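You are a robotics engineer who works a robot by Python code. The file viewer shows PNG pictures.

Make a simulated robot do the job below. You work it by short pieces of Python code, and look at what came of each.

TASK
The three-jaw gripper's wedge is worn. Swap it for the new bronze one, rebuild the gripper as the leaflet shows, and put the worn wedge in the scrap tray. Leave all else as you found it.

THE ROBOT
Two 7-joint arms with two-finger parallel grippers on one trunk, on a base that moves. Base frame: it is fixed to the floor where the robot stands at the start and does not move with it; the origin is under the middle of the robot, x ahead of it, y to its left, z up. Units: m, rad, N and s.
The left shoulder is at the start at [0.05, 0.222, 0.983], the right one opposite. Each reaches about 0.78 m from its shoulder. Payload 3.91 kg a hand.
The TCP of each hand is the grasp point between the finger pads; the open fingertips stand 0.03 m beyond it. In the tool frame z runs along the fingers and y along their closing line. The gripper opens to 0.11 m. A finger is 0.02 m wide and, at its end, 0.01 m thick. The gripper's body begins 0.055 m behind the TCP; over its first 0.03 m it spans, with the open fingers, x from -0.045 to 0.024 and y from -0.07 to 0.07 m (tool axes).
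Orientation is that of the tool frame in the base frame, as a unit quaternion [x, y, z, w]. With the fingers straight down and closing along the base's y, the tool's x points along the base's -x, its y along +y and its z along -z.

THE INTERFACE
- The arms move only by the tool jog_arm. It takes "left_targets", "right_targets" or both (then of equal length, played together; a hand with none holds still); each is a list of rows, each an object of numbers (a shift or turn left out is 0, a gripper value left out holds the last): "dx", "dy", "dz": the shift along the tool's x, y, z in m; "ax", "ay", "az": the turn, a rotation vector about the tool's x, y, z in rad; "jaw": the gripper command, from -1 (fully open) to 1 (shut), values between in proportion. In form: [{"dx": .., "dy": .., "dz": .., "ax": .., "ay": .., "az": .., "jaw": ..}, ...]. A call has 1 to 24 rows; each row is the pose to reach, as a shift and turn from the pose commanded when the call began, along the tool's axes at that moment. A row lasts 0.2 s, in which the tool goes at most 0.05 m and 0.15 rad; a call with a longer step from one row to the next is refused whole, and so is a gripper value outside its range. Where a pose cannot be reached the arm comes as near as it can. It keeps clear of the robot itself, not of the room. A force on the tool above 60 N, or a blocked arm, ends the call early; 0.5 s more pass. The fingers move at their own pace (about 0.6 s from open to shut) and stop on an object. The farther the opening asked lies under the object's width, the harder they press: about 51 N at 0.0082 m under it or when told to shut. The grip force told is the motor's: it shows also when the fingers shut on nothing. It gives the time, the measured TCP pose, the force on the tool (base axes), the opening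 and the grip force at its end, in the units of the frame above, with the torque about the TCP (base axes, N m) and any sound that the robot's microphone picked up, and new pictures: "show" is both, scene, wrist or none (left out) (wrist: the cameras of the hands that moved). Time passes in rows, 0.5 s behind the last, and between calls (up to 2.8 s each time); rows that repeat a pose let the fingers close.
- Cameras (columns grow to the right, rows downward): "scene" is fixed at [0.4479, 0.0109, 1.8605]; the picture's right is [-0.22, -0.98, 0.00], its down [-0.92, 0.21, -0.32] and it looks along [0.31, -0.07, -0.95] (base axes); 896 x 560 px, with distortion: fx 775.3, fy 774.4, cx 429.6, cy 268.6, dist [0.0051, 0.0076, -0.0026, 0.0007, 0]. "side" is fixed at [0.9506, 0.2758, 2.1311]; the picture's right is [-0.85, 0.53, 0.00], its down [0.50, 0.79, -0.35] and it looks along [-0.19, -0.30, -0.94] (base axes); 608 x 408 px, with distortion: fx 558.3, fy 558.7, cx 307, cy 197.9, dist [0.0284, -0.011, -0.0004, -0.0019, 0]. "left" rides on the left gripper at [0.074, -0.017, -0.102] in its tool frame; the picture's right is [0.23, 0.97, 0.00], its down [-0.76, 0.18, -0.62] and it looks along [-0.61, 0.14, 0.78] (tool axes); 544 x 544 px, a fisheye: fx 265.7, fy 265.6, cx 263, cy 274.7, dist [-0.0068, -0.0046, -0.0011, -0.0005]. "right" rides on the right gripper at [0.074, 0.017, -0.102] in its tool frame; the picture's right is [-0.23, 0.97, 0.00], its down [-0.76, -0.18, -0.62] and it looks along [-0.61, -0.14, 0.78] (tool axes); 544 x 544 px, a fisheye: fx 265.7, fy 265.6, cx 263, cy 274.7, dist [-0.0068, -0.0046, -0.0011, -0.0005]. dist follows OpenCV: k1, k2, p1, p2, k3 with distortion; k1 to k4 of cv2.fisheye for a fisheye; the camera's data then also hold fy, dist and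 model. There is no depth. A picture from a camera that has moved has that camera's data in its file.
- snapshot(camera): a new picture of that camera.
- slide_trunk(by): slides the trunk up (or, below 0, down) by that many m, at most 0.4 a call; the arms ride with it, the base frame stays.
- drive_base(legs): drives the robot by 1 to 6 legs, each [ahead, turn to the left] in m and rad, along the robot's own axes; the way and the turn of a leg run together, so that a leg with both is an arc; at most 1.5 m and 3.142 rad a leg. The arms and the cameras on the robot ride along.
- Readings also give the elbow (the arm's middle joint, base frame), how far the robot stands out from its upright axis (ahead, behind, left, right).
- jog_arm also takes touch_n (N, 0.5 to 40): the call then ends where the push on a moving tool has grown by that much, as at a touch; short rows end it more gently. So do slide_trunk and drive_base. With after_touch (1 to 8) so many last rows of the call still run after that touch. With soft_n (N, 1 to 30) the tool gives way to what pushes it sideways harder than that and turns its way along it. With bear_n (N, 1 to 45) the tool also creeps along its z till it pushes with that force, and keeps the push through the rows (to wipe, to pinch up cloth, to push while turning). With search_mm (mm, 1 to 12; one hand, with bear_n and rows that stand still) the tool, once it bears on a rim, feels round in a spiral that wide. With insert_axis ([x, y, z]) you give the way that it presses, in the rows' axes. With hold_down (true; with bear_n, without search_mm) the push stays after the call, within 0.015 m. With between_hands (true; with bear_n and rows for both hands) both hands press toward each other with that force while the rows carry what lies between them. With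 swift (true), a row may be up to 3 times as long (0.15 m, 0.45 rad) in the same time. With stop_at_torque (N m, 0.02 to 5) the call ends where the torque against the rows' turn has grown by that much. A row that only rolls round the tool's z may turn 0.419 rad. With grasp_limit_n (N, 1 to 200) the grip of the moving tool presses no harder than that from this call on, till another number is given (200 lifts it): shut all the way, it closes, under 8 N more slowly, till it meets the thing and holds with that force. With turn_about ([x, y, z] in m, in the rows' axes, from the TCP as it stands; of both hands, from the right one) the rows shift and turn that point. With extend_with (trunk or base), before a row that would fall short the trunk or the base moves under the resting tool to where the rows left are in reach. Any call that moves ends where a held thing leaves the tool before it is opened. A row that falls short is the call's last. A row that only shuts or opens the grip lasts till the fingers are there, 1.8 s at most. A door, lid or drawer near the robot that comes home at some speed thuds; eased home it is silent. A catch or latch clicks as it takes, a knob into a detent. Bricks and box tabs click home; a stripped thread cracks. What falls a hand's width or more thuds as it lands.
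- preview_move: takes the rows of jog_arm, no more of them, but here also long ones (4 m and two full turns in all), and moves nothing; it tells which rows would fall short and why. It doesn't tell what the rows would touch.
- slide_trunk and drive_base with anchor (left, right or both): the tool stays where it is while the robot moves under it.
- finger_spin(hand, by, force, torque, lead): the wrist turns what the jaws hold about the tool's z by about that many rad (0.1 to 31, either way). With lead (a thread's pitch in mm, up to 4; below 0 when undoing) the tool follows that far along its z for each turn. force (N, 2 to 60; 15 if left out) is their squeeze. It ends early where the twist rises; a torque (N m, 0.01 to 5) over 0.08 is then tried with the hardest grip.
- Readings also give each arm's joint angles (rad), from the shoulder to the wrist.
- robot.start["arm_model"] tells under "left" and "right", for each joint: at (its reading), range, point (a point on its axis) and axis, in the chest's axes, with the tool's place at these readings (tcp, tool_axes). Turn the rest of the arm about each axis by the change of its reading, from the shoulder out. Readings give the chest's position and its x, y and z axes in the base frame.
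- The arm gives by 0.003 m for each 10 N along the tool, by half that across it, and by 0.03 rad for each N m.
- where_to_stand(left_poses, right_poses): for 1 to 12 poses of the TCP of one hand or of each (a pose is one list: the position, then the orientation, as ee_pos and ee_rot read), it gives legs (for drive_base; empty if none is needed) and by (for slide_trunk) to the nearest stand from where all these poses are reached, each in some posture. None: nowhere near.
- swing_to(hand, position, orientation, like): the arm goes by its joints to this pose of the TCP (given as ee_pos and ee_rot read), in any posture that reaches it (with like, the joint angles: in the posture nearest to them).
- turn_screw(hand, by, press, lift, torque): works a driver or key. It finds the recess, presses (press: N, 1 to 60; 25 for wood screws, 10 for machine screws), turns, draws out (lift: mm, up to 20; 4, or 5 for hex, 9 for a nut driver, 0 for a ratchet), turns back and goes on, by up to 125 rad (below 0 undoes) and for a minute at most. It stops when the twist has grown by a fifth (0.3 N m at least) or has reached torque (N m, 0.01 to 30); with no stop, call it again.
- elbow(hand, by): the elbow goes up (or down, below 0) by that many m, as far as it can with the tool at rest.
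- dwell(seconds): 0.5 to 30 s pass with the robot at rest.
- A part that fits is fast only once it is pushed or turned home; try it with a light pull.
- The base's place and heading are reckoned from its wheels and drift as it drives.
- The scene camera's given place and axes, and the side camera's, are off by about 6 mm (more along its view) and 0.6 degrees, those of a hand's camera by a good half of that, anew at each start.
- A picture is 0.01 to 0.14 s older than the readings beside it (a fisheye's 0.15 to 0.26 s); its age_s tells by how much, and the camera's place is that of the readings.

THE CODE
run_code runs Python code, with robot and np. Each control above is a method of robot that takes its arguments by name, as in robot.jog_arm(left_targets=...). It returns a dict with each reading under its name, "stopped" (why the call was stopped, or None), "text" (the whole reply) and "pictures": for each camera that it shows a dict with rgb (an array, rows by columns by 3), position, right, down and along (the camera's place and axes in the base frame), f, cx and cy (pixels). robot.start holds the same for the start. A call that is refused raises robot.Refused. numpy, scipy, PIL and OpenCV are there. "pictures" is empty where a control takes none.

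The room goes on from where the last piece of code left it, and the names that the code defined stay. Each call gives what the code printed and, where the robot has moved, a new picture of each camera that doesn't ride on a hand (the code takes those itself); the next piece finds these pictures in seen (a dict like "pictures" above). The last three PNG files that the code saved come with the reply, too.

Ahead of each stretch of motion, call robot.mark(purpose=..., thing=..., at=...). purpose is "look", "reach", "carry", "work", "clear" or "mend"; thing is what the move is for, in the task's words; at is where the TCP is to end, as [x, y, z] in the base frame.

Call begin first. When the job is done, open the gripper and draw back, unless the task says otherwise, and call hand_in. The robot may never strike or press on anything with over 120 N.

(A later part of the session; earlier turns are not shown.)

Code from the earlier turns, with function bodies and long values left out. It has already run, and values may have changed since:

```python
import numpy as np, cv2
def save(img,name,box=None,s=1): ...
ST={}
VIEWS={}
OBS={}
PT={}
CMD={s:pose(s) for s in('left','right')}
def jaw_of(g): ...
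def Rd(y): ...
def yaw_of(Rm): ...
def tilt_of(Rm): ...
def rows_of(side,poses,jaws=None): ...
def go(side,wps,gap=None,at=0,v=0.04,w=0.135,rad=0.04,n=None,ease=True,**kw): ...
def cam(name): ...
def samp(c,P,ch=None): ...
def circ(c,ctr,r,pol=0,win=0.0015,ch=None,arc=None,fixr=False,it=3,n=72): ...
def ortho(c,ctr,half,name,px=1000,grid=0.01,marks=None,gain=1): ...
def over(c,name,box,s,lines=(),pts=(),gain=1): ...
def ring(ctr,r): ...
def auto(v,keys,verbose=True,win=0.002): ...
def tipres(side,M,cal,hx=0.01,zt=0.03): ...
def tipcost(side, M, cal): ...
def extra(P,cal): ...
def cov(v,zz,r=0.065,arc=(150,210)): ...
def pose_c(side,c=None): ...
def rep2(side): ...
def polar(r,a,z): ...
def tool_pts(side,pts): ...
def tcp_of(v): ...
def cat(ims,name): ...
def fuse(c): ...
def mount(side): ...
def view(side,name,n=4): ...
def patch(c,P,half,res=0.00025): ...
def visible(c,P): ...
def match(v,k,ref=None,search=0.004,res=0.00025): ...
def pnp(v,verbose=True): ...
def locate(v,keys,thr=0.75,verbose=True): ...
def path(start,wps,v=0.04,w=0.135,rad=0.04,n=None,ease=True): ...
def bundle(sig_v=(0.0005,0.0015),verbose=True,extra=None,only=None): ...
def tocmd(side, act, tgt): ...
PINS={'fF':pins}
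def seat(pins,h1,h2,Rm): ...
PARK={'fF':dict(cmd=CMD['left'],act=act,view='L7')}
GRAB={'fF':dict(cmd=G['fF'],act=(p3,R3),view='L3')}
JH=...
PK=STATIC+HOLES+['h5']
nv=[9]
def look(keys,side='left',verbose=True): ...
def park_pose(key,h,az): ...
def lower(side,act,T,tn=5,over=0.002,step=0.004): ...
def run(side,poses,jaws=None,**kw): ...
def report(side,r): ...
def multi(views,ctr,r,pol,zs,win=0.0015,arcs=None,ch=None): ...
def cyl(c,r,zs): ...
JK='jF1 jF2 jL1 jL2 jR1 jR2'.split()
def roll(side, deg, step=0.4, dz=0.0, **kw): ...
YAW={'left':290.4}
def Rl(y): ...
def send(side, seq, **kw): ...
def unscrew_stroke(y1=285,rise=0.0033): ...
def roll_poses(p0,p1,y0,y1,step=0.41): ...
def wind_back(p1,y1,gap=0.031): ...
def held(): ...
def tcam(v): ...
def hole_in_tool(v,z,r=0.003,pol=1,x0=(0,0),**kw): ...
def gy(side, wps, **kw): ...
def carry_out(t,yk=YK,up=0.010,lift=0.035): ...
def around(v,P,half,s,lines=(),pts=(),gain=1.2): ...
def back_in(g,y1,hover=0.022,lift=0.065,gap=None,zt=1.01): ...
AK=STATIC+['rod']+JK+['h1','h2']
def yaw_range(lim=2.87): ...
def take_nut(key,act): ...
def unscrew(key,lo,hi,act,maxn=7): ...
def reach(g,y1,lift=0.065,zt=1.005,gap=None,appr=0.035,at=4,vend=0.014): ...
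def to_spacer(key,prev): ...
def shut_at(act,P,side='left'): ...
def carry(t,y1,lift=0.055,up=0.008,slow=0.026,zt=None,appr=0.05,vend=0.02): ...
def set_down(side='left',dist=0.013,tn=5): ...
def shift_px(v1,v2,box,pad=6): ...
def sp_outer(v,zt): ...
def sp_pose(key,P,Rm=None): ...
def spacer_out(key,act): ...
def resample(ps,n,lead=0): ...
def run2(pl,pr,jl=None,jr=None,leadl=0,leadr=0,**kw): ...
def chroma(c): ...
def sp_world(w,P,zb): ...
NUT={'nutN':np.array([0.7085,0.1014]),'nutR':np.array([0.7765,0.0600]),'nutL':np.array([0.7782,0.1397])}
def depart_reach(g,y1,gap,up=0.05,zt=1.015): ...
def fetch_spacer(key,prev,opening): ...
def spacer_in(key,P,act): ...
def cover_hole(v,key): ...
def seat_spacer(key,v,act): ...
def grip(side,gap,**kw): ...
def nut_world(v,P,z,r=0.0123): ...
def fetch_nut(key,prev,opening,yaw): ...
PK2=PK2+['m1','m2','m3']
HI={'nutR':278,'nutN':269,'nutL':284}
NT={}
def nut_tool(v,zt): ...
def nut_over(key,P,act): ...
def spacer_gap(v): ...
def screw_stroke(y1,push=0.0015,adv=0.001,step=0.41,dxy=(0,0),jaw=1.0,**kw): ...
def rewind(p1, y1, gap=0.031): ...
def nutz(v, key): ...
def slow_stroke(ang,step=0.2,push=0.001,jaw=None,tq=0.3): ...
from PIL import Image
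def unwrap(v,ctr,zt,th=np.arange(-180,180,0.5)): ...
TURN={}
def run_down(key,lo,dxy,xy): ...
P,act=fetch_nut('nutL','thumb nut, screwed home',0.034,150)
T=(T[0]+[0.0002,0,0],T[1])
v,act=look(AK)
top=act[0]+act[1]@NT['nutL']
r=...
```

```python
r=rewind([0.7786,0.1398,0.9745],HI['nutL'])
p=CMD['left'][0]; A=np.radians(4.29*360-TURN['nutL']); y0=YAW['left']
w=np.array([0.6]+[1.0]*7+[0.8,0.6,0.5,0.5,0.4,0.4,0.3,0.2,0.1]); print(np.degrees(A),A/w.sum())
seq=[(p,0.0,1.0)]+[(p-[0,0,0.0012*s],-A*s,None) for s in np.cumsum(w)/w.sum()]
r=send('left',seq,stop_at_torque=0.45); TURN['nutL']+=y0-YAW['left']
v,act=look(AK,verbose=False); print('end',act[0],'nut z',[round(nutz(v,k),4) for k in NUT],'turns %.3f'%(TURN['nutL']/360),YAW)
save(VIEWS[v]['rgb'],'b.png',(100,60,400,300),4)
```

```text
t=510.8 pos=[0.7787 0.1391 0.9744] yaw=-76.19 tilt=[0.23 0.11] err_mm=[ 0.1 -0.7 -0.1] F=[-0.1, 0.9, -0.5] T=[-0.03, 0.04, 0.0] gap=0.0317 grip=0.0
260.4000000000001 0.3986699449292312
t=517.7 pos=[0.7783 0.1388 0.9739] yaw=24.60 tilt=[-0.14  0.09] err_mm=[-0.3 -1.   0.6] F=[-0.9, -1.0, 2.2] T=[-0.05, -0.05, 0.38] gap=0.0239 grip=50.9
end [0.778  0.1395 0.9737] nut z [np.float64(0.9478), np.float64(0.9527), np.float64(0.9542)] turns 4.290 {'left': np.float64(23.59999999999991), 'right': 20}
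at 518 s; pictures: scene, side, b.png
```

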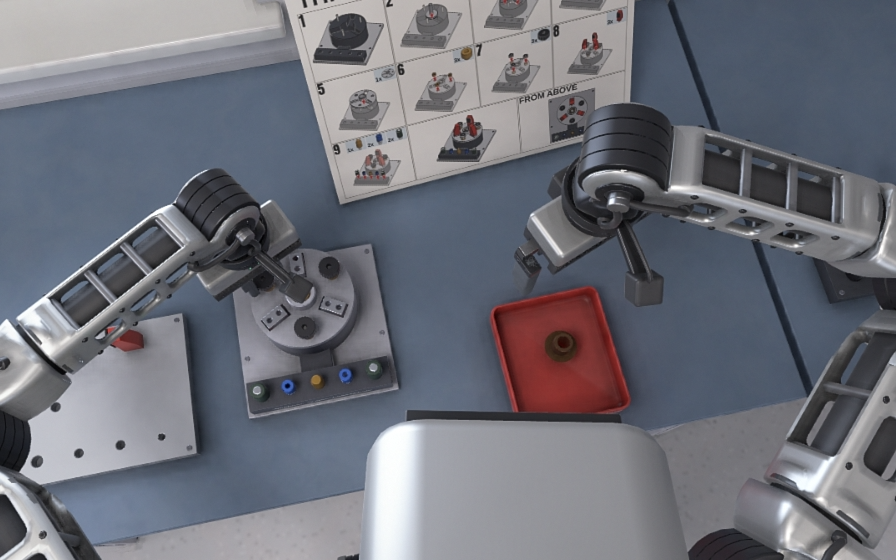

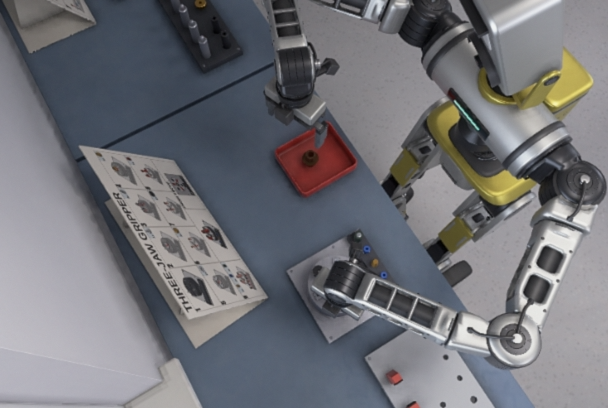

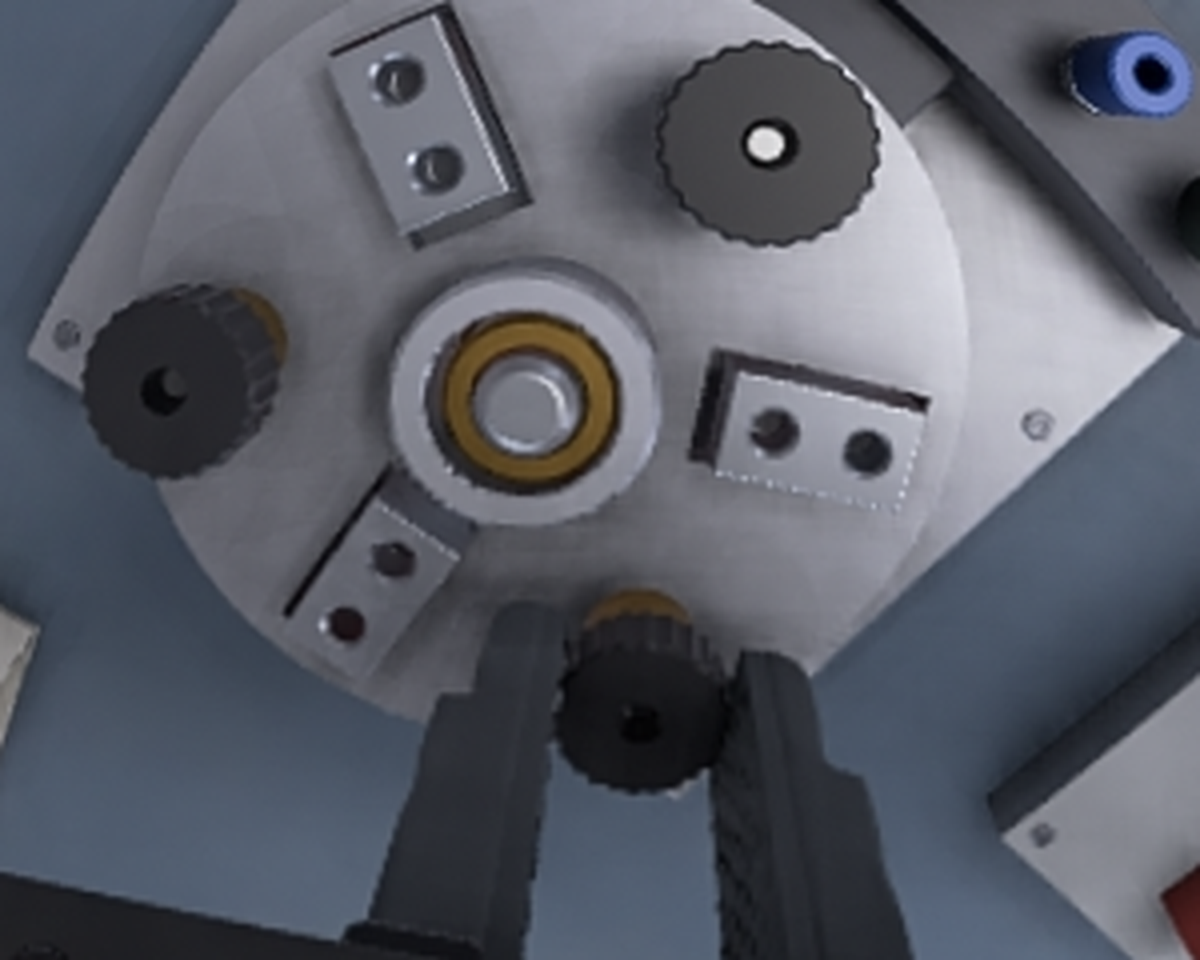

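```python
print(v, AK, JK)
for k in JK: print(k,PT[k])
print(PINS); print(JH if 'JH' in globals() else None)
for k in ['fR','fL','fF']:
    print(k,'grab',tcp_of(GRAB[k]['view'])[0],yaw_of(tcp_of(GRAB[k]['view'])[1]),'park',PARK[k]['view'],tcp_of(PARK[k]['view'])[0],yaw_of(tcp_of(PARK[k]['view'])[1]))
for k in ['a1','a2','b1','b2','c1','c2']: print(k,PT[k])
print(PK,PK2)
```

```text
L113 ['scrNR', 'scrNL', 'scrFR', 'scrFL', 'bL', 'bR', 'gL', 'gR', 'pNR', 'pFR', 'pFL', 'rod', 'jF1', 'jF2', 'jL1', 'jL2', 'jR1', 'jR2', 'h1', 'h2'] ['jF1', 'jF2', 'jL1', 'jL2', 'jR1', 'jR2']
jF1 [0.7886 0.0999 0.9328]
jF2 [0.8028 0.0999 0.9324]
jL1 [0.7377 0.1308 0.9323]
jL2 [0.7313 0.1429 0.9324]
jR1 [0.7368 0.0719 0.9324]
jR2 [0.7297 0.0601 0.9323]
{'fF': array([[ 0.0049, -0.0001,  0.0478],
       [-0.009 ,  0.    ,  0.0479]]), 'fL': array([[ 0.0039, -0.    ,  0.0463],
       [-0.0101, -0.0001,  0.0462]]), 'fR': array([[ 0.0076,  0.0002,  0.0476],
       [-0.0064,  0.0002,  0.0476]])}
{'fF': array([[0.7886, 0.1005, 0.9331],
       [0.8026, 0.1002, 0.933 ]]), 'fL': array([[0.7376, 0.131 , 0.9331],
       [0.7309, 0.1432, 0.9331]]), 'fR': array([[0.7363, 0.0712, 0.9331],
       [0.729 , 0.0593, 0.9331]])}
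fR grab [0.7337 0.0653 0.9808] 58.57108669851178 park L15 [0.7561 0.3265 0.9226] 88.44189430810341
fL grab [0.7355 0.1342 0.9794] 118.82774448842042 park L11 [0.7577 0.3976 0.9216] 88.76467975847552
fF grab [0.7937 0.1003 0.9816] -1.6842803821314354 park L7 [0.7583 0.4746 0.9228] 88.51478404756462
a1 [0.7556 0.3188 0.8744]
a2 [0.756  0.3329 0.8743]
b1 [0.7572 0.394  0.8744]
b2 [0.7574 0.408  0.8744]
c1 [0.7585 0.4687 0.8746]
c2 [0.7588 0.4827 0.8746]
['scrNR', 'scrNL', 'scrFR', 'scrFL', 'bL', 'bR', 'gL', 'gR', 'pNR', 'pFR', 'pFL', 'a1', 'a2', 'b1', 'b2', 'c1', 'c2', 'h1', 'h2', 'h3', 'h4', 'm1', 'm2', 'm3', 'h5'] ['scrNR', 'scrNL', 'scrFR', 'scrFL', 'bL', 'bR', 'gL', 'gR', 'pNR', 'pFR', 'pFL', 'h1', 'h2', 'h3', 'h4', 'h5', 'm1', 'm2', 'm3']
at 518 s; pictures: none, as the robot has not moved
```

```python
FX=[k for k in AK if k not in JK]
v,act=look(FX)
rows=[]
for vv in [v,'L106','L93']:
    if vv!=v:
        for k in JK: OBS.pop((vv,k),None)
        locate(vv,FX)
    ims=[]
    for j in 'RLF':
        h1,h2=PT['j'+j+'1'],PT['j'+j+'2']; m=(h1+h2)/2; m[2]=0.933
        ims.append(ortho(cam(vv),m,0.018,None,px=480,grid=None,marks=[(h1[0],h1[1],0.003),(h2[0],h2[1],0.003)],gain=1.3))
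    rows.append(np.hstack([np.array(i) for i in ims]))
Image.fromarray(np.vstack(rows)).save('a.png')
```

```text
L114 pnp {'scrNL': 0.7, 'bL': 0.2, 'gL': 0.2, 'pFR': 0.8, 'rod': 0.6} e [ -1.3   0.6  -0.8  -0.2  10.4 -26.4]
  tcp [0.7776 0.1392 0.975 ] yaw 26.07 tilt [ 0.12 -0.26]
L106 pnp {'scrNL': 0.0, 'scrFL': 0.1, 'bL': 0.1, 'bR': 0.1, 'gL': 0.1, 'gR': 0.1, 'pFR': 0.1} e [ 0.1  0.   0.1 -0.1  0.5 -0.2]
  tcp [0.7783 0.1397 0.9783] yaw -76.15 tilt [-0.09 -0.06]
L93 pnp {'scrNL': 0.0, 'scrFL': 0.1, 'bL': 0.1, 'bR': 0.2, 'gL': 0.2, 'gR': 0.0, 'pFR': 0.2, 'rod': 0.2} e [ 0.1 -0.2 -0.1  0.3  0.3 -1.1]
  tcp [0.7094 0.0994 0.9909] yaw -90.70 tilt [-0.08  0.14]
at 518 s; pictures: a.png
```

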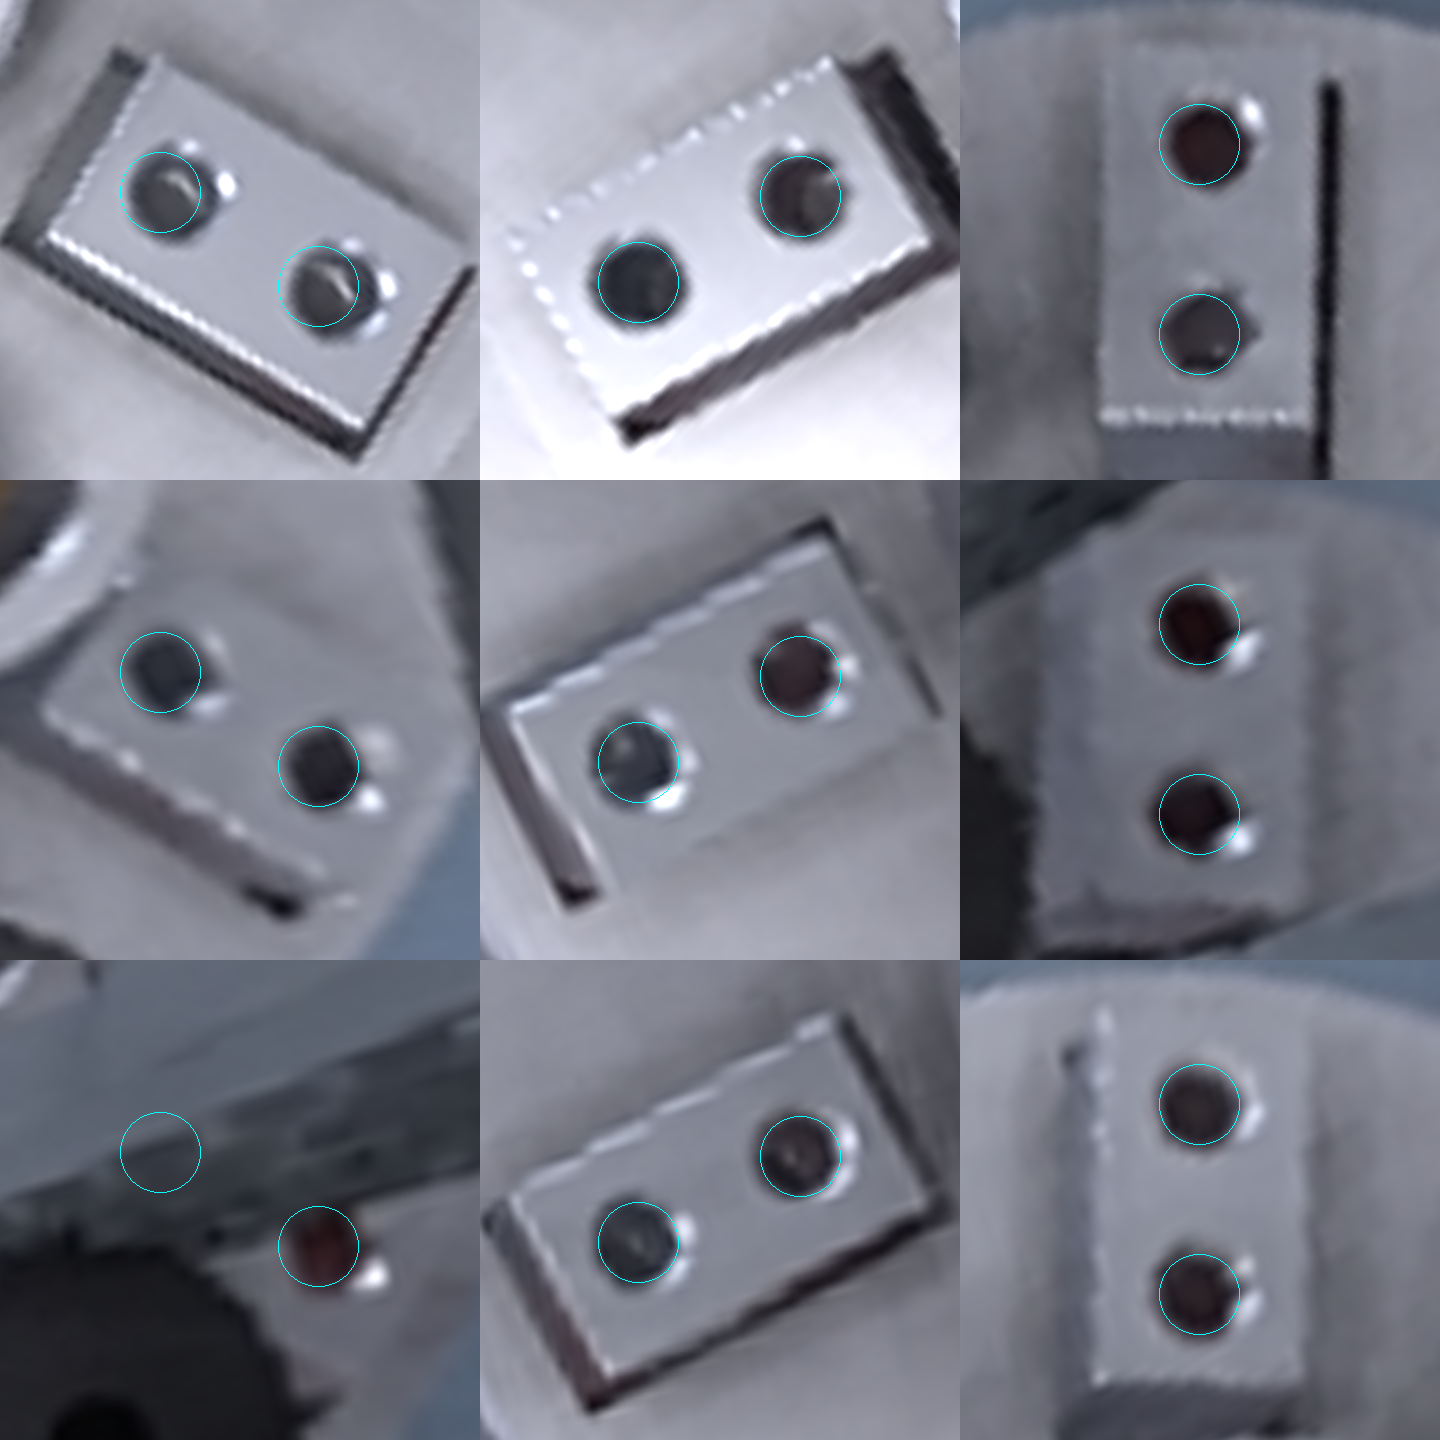

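```python
JN={'fR':np.array([[0.7366,0.0714,0.933],[0.7295,0.0595,0.933]]),
    'fL':np.array([[0.7378,0.1308,0.933],[0.7311,0.1429,0.933]]),
    'fF':np.array([[0.7886,0.0999,0.933],[0.8027,0.0997,0.933]])}
HOLE={'fR':'a','fL':'b','fF':'c'}; FY={'fR':58.9,'fL':118.8,'fF':-1.1}
def fetch_finger(key,prev,opening,up=0.05,zt=1.02):
    robot.mark(purpose='clear',thing=prev,at=(CMD['left'][0]+[0,0,up]).tolist())
    grip('left',opening)
    g,Rg=tcp_of(PARK[key]['view'])
    robot.mark(purpose='reach',thing='red finger on the parts plate',at=g.tolist())
    depart_reach(g,88.6,0.036,up=up,zt=zt)
    free=[h+i for k,h in HOLE.items() if k in DONE for i in '12']
    v,act=look(PK2+free); print('to the parked grasp',g-act[0])
    a=[Image.fromarray(VIEWS[w]['rgb'].clip(0,255).astype(np.uint8)).crop((150,110,370,330)).resize((770,770),Image.LANCZOS) for w in (v,PARK[key]['view'])]
    cat(a,'a.png'); return g,act
DONE=[]
g,act=fetch_finger('fR','thumb nut, screwed home',0.034)
```

```text
t=518.2 pos=[0.7802 0.1406 0.9724] yaw=23.77 tilt=[-0.14  0.09] err_mm=[ 1.6  0.8 -0.9] F=[-0.2, 0.4, 0.0] T=[0.01, 0.02, 0.02] gap=0.0339 grip=0.0
t=521.4 pos=[0.7556 0.3262 0.9222] yaw=88.87 tilt=[-0.08 -0.08] err_mm=[-0.5 -0.3 -0.4] F=[0.1, 0.3, 0.0] T=[0.01, 0.02, 0.0] gap=0.0362 grip=0.0
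L115 pnp {'scrNL': 0.1, 'pNR': 0.1, 'pFR': 0.1, 'h1': 0.2, 'h2': 0.2} e [-0.5  0.5 -0.2 -0.9 -0.3  0.2]
  tcp [0.7562 0.3259 0.9231] yaw 88.94 tilt [-0.11 -0.06]
to the parked grasp [-0.0001  0.0006 -0.0005]
at 521 s; pictures: scene, side, a.png
```

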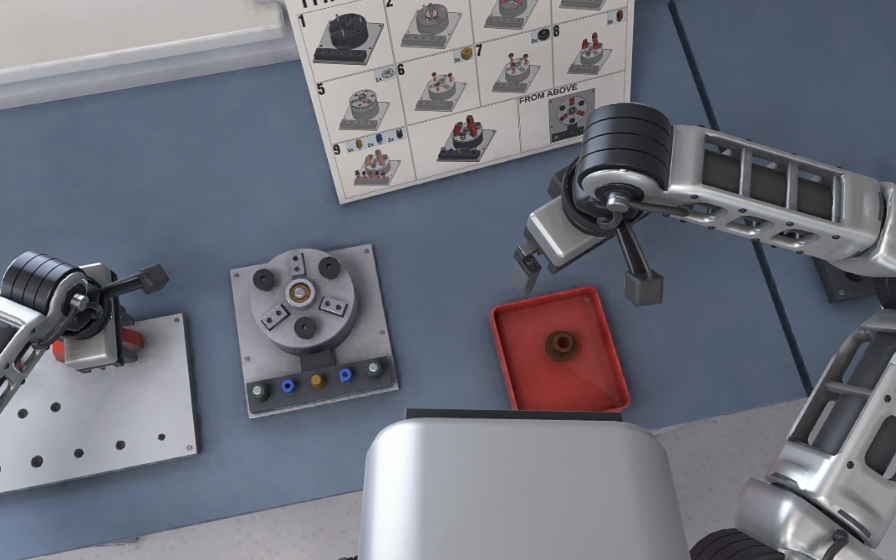

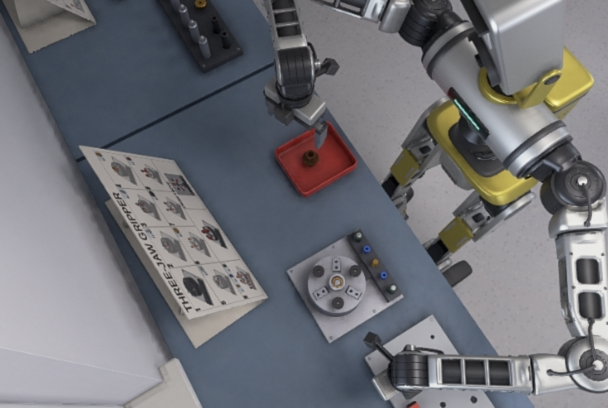

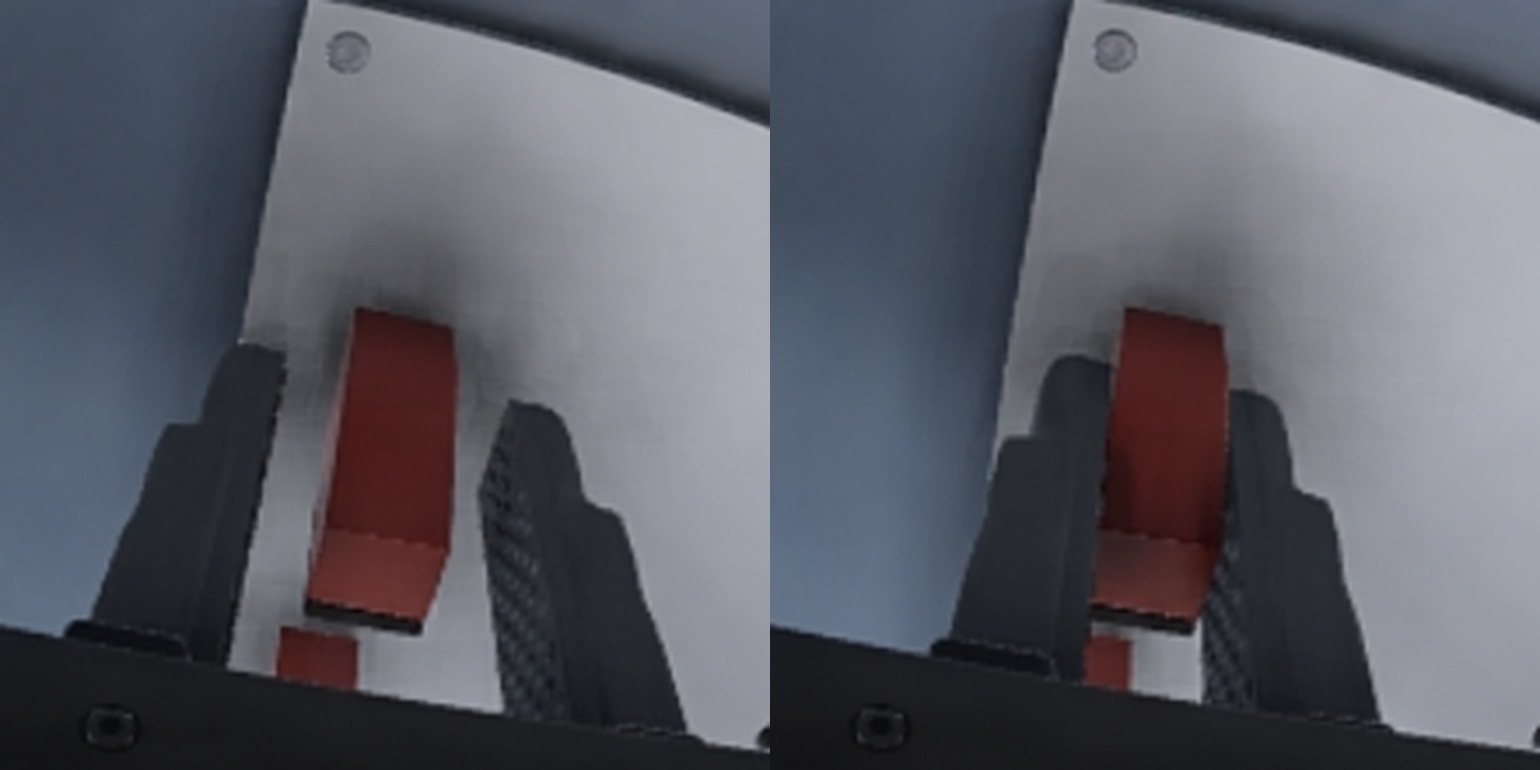

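```python
def shift_in_hand(v,w,box=(232,185,284,292)):
    # image shift of the held red finger between two hand pictures (red mask)
    def m(u):
        x=VIEWS[u]['rgb'][box[1]:box[3],box[0]:box[2]].astype(np.float32); return np.clip((x[...,0]-x[...,2])/(x.sum(2)+30)*4,0,1).astype(np.float32)
    a,b=m(v),m(w); W=np.eye(2,3,dtype=np.float32)
    cc,W=cv2.findTransformECC(b,a,W,cv2.MOTION_TRANSLATION,(3,100,1e-6),None,3); return np.round(W[:,2],2),round(cc,3)
def finger_over(key,g,act,lift=0.075,zt=1.035,appr=0.02):
    shut_at(act,g)
    assert abs(ST['left_finger_gap']-0.017)<0.002
    free=[h+i for k,h in HOLE.items() if k in DONE for i in '12']
    v,act=look(PK2+free); h=HOLE[key]
    pins=(np.array([PT[h+'1'],PT[h+'2']])-act[0])@act[1]
    print('pins',pins,'before',PINS[key],'shift',shift_in_hand(v,PARK[key]['view']))
    P2[key]=pins; HV[key]=v
    Rm=Rd(FY[key]); t=seat(pins,JN[key][0],JN[key][1],Rm)[0]; print('seat',t)
    robot.mark(purpose='carry',thing='red finger, onto its jaw',at=t.tolist())
    carry(t,FY[key],lift=lift,up=0.017,slow=0.016,zt=zt,appr=appr)
    v,act=look(FX); print('to seat',t-act[0],'shift',shift_in_hand(v,HV[key]))
    tips=act[0]+(pins+[0,0,0.009])@act[1].T
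    over(cam(v),'a.png',(150,100,370,320),5,pts=list(tips),lines=[ring(x,0.003) for x in JN[key]],gain=1.4)
    return (t,Rm),act
P2={};HV={}
T,act=finger_over('fR',g,act)
```

```text
t=522.1 pos=[0.755  0.326  0.9226] yaw=88.87 tilt=[-0.08 -0.08] err_mm=[-1.  -1.1  0.5] F=[-0.9, -0.3, 0.0] T=[0.01, -0.01, 0.02] gap=0.0172 grip=51.2
L116 pnp {'scrNL': 0.2, 'pNR': 0.1, 'pFR': 0.2, 'h1': 0.2, 'h2': 0.1} e [-0.5 -0.4  0.5  0.2 -1.1 -0.5]
  tcp [0.7563 0.3266 0.9216] yaw 88.91 tilt [-0.05 -0.06]
pins [[ 0.0078  0.0004  0.0473]
 [-0.0064  0.0004  0.0473]] before [[ 0.0076  0.0002  0.0476]
 [-0.0064  0.0002  0.0476]] shift (array([-0.06,  0.74], dtype=float32), 0.996)
seat [0.7338 0.0658 0.9803]
t=525.1 pos=[0.7346 0.0651 0.9985] yaw=59.49 tilt=[-0.04 -0.16] err_mm=[ 0.8 -0.7  1.2] F=[-0.2, 0.9, -0.5] T=[-0.02, -0.02, -0.02] gap=0.0172 grip=50.9
L117 pnp {'scrNR': 0.6, 'scrFR': 0.1, 'bL': 0.3, 'bR': 0.1, 'gL': 0.3, 'gR': 0.3, 'pNR': 0.1} e [ 0.3 -0.   0.8  0.6 -0.7  0.6]
  tcp [0.7348 0.0653 0.9984] yaw 59.37 tilt [-0.06 -0.14]
to seat [-0.001   0.0006 -0.0181] shift (array([0.24, 0.21], dtype=float32), 0.962)
at 525 s; pictures: scene, side, a.png
```

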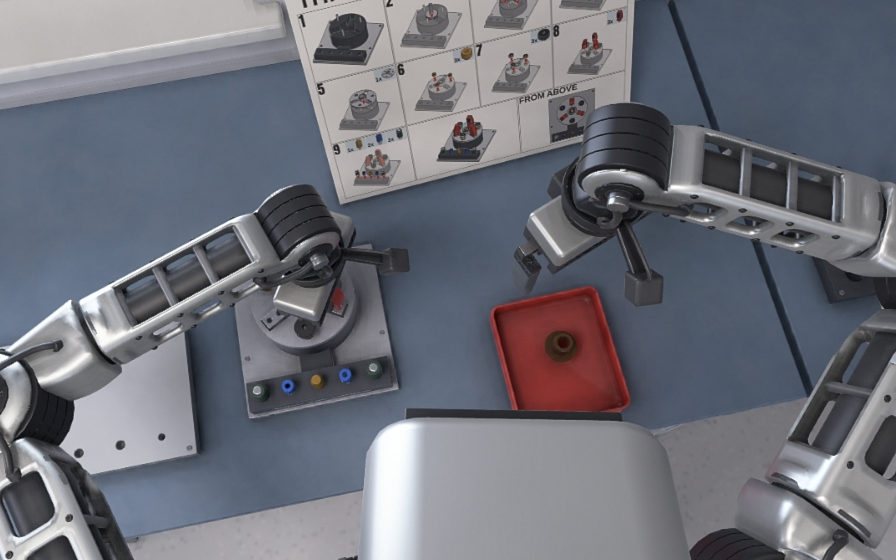

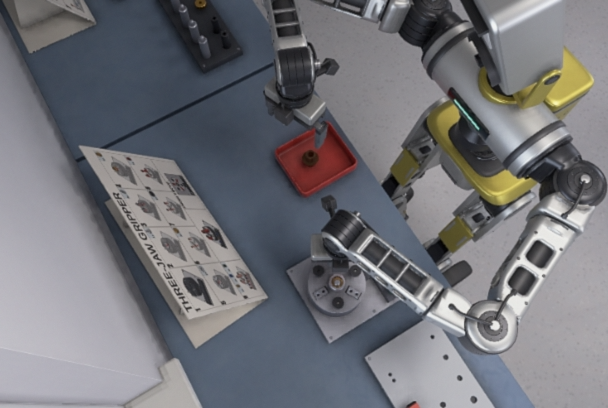

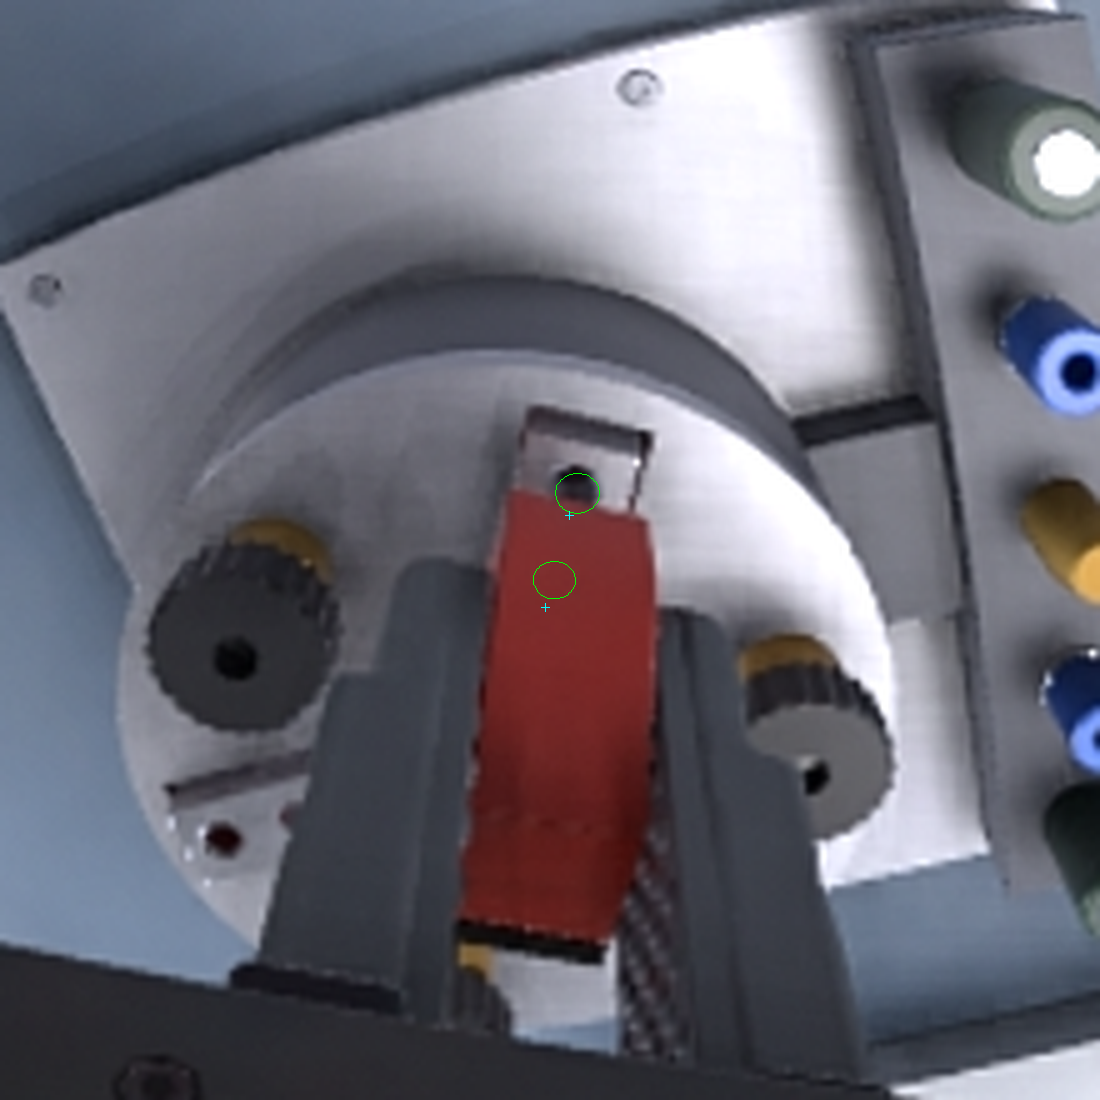

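```python
print(circ(cam('L117'),np.r_[JN['fR'][1][:2],0.9325],0.003,1,win=0.0012,arc=(170,310),fixr=True))
T=(np.array([0.7335,0.0654,0.9803]),T[1])
r=lower('left',act,T,tn=6,over=0.003,step=0.003)
v,act=look(FX); print('to seat',T[0]-act[0],'shift',shift_in_hand(v,HV['fR']))
a=[Image.fromarray((VIEWS[w]['rgb']*1.3).clip(0,255).astype(np.uint8)).crop((190,140,330,310)).resize((700,850),Image.LANCZOS) for w in (v,GRAB['fR']['view'])]
cat(a,'a.png')
```

```text
(array([0.7296, 0.0584, 0.9325]), 0.003, np.float64(0.09492556098641405))
t=527.6 pos=[0.7353 0.0659 0.98  ] yaw=58.82 tilt=[-0.06  0.1 ] err_mm=[ 2.8 -0.1  0. ] F=[0.3, 0.4, 0.4] T=[0.0, 0.01, 0.0] gap=0.0172 grip=51.4
   > heard: snap
   > stopped in row 8 (left hand): the force on the tool changed by as much as was asked; the commanded pose now lies on the row's line, as far along as the tool got
L118 pnp {'scrNR': 0.6, 'scrFR': 0.2, 'bL': 0.2, 'bR': 0.1, 'gL': 0.1, 'gR': 0.2} e [ 0.3 -0.2 -0.2  1.   0.1  0.2]
  tcp [0.7341 0.0652 0.9794] yaw 58.87 tilt [-0.14  0.01]
to seat [-0.0006  0.0002  0.0009] shift (array([0.31, 0.4 ], dtype=float32), 0.964)
at 528 s; pictures: scene, side, a.png
```

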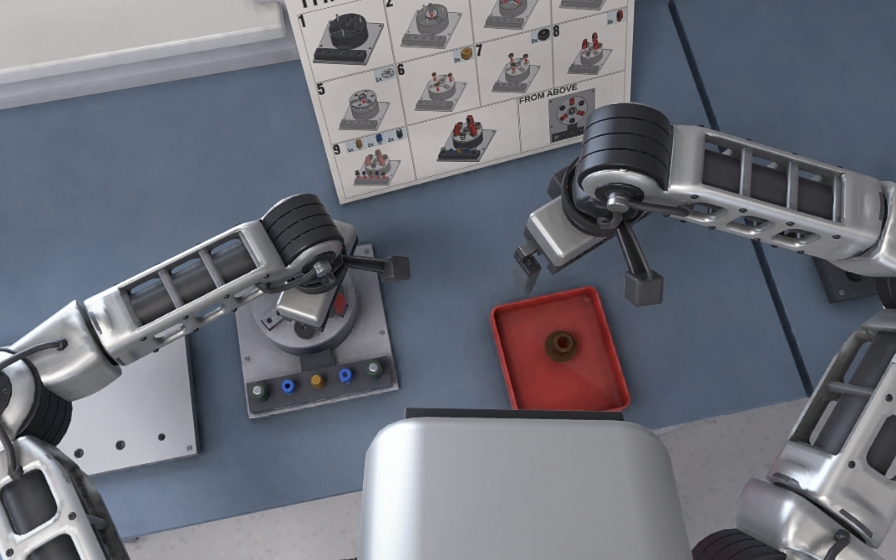

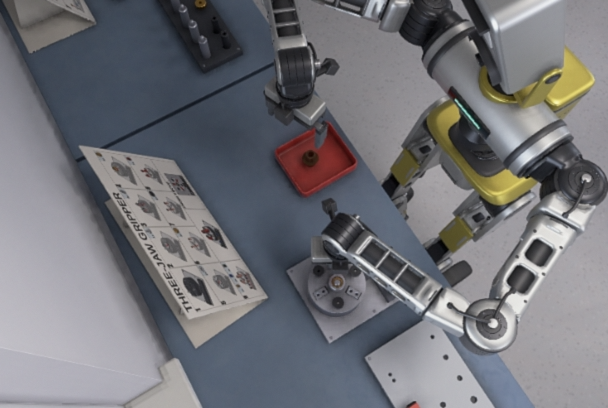

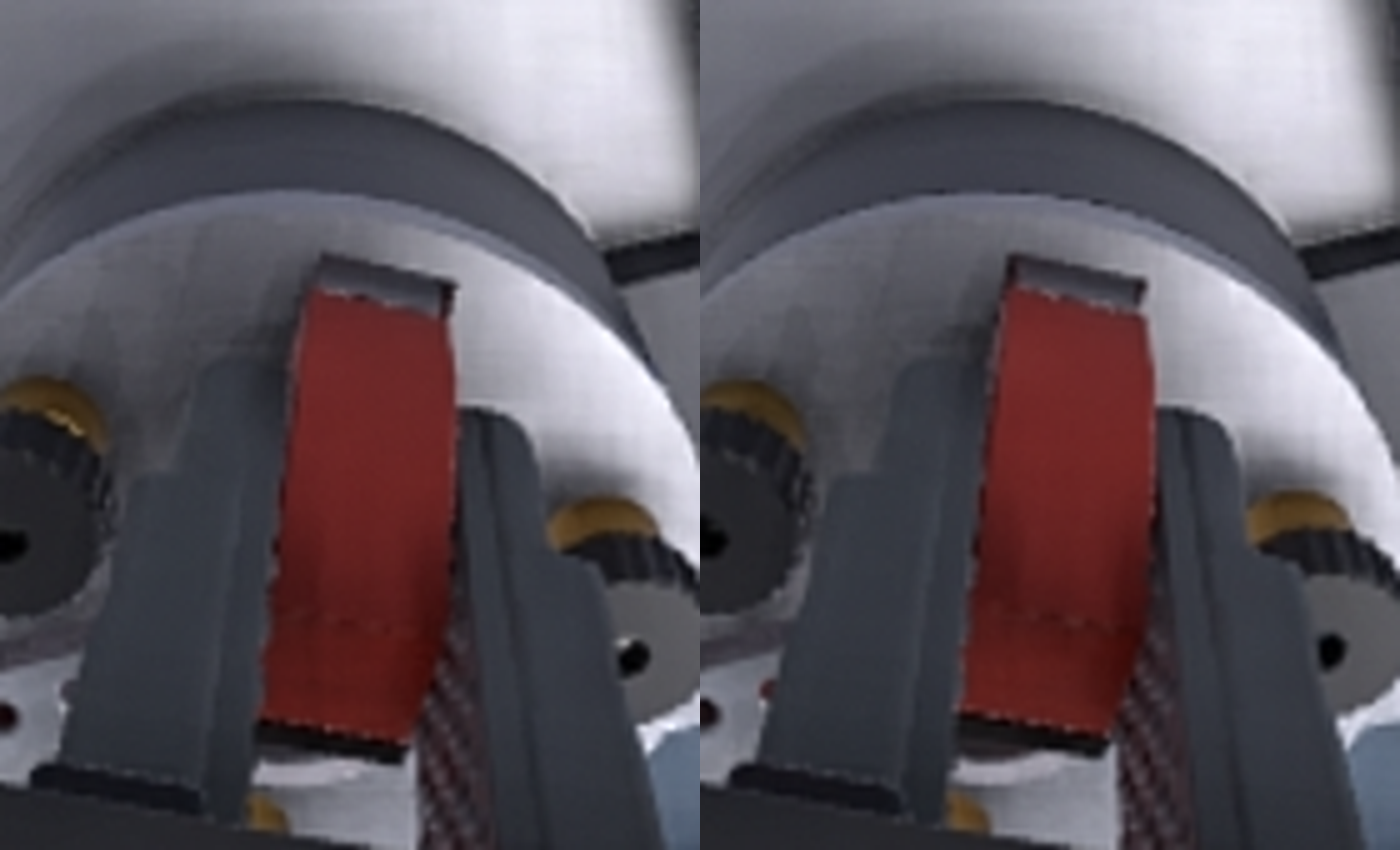

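```python
DONE.append('fR')
g,act=fetch_finger('fL','red finger, snapped on',0.036,up=0.062,zt=1.04)
```

```text
t=528.1 pos=[0.7353 0.0658 0.98  ] yaw=58.82 tilt=[-0.06  0.1 ] err_mm=[ 2.8 -0.2  0. ] F=[-0.8, 0.4, -0.6] T=[0.0, 0.0, 0.04] gap=0.0362 grip=0.0
t=531.7 pos=[0.7574 0.3975 0.9215] yaw=89.03 tilt=[0. 0.] err_mm=[-0.3 -0.1 -0.1] F=[0.7, -1.0, 0.5] T=[-0.01, 0.02, -0.01] gap=0.0362 grip=0.0
L119 pnp {'pNR': 0.2, 'pFR': 0.3, 'h1': 0.2, 'h2': 0.3, 'h3': 0.1, 'h4': 0.1, 'a1': 0.5, 'a2': 0.1} e [ 0.2  0.1  0.4 -0.9 -0.2  0.4]
  tcp [0.7565 0.3973 0.9212] yaw 89.03 tilt [-0.14  0.08]
to the parked grasp [0.0012 0.0002 0.0005]
at 532 s; pictures: scene, side, a.png
```

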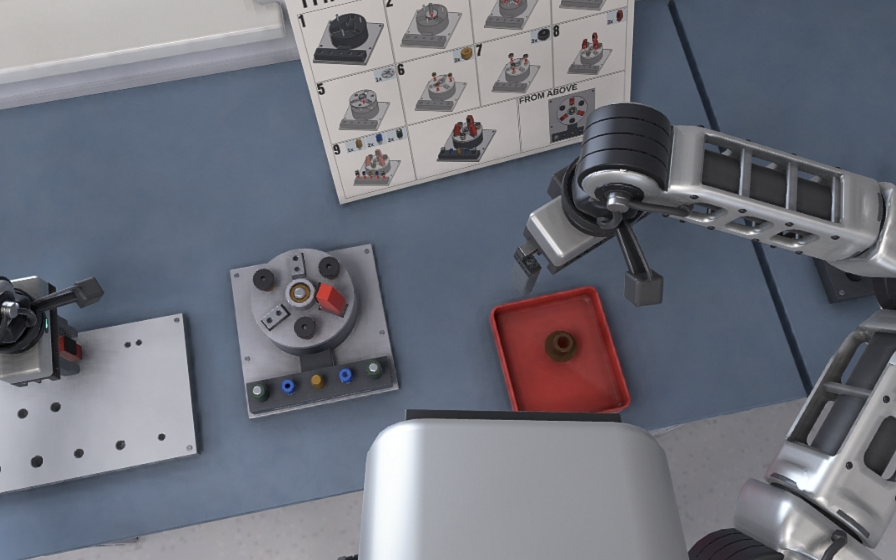

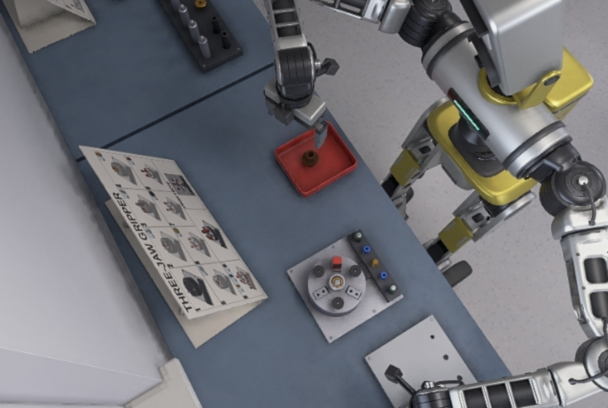

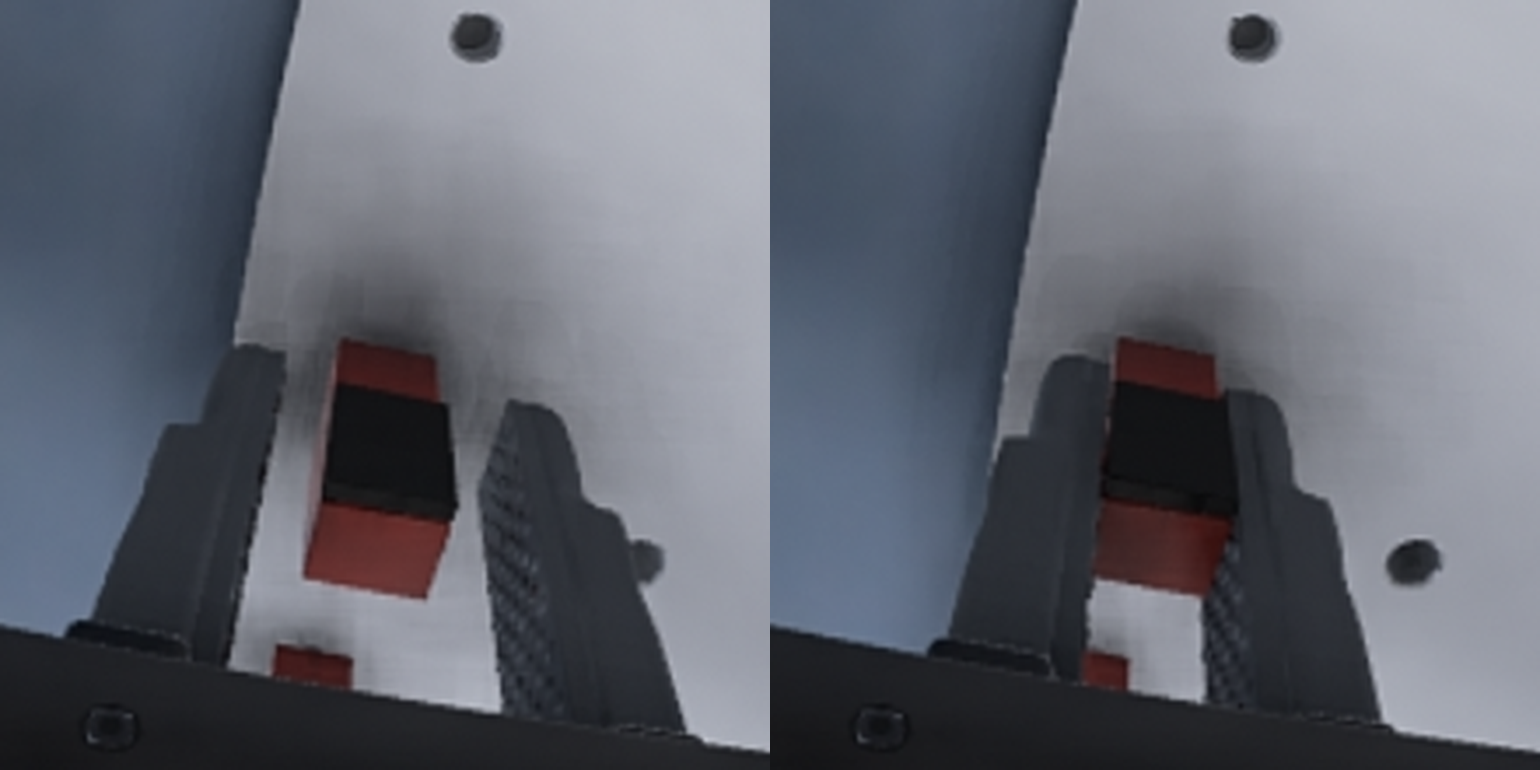

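```python
T,act=finger_over('fL',g,act)
print(circ(cam('L%d'%(nv[0]-1)),np.r_[JN['fL'][0][:2],0.9325],0.003,1,win=0.0012,arc=(230,370),fixr=True),JN['fL'][0])
```

```text
t=532.4 pos=[0.7576 0.3978 0.921 ] yaw=89.03 tilt=[0. 0.] err_mm=[-1.3  0.  -1.1] F=[-0.6, 0.1, -0.7] T=[-0.03, -0.04, 0.01] gap=0.0172 grip=51.4
L120 pnp {'pNR': 0.1, 'pFR': 0.2, 'h1': 0.1, 'h2': 0.1, 'h3': 0.0, 'h4': 0.1, 'm1': 0.2, 'a1': 0.1, 'a2': 0.4} e [ 0.   0.1  0.1 -1.1  0.3 -0.4]
  tcp [0.7578 0.3981 0.9213] yaw 89.04 tilt [-0.06  0.08]
pins [[ 0.0042  0.0005  0.0469]
 [-0.0098  0.0006  0.0469]] before [[ 0.0039 -0.      0.0463]
 [-0.0101 -0.0001  0.0462]] shift (array([0.29, 0.07], dtype=float32), 0.998)
seat [0.7363 0.1346 0.9799]
t=535.3 pos=[0.7384 0.1342 0.9949] yaw=119.07 tilt=[-0.3   0.17] err_mm=[ 2.1 -0.4 -2. ] F=[0.0, -0.9, -1.3] T=[0.01, -0.03, 0.01] gap=0.0172 grip=51.2
L121 pnp {'scrNR': 0.0, 'scrFR': 0.1, 'scrFL': 0.2, 'bL': 0.0, 'bR': 0.1, 'gR': 0.1, 'pFR': 0.3, 'rod': 0.2} e [ 0.3 -0.5 -0.1  0.2  1.1 -0.4]
  tcp [0.7389 0.1336 0.9949] yaw 119.15 tilt [-0.33  0.04]
to seat [-0.0026  0.001  -0.015 ] shift (array([-0.45, -0.14], dtype=float32), 0.991)
(array([0.7382, 0.1305, 0.9325]), 0.003, np.float64(0.15952892171545416)) [0.7378 0.1308 0.933 ]
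at 535 s; pictures: scene, side, a.png
```

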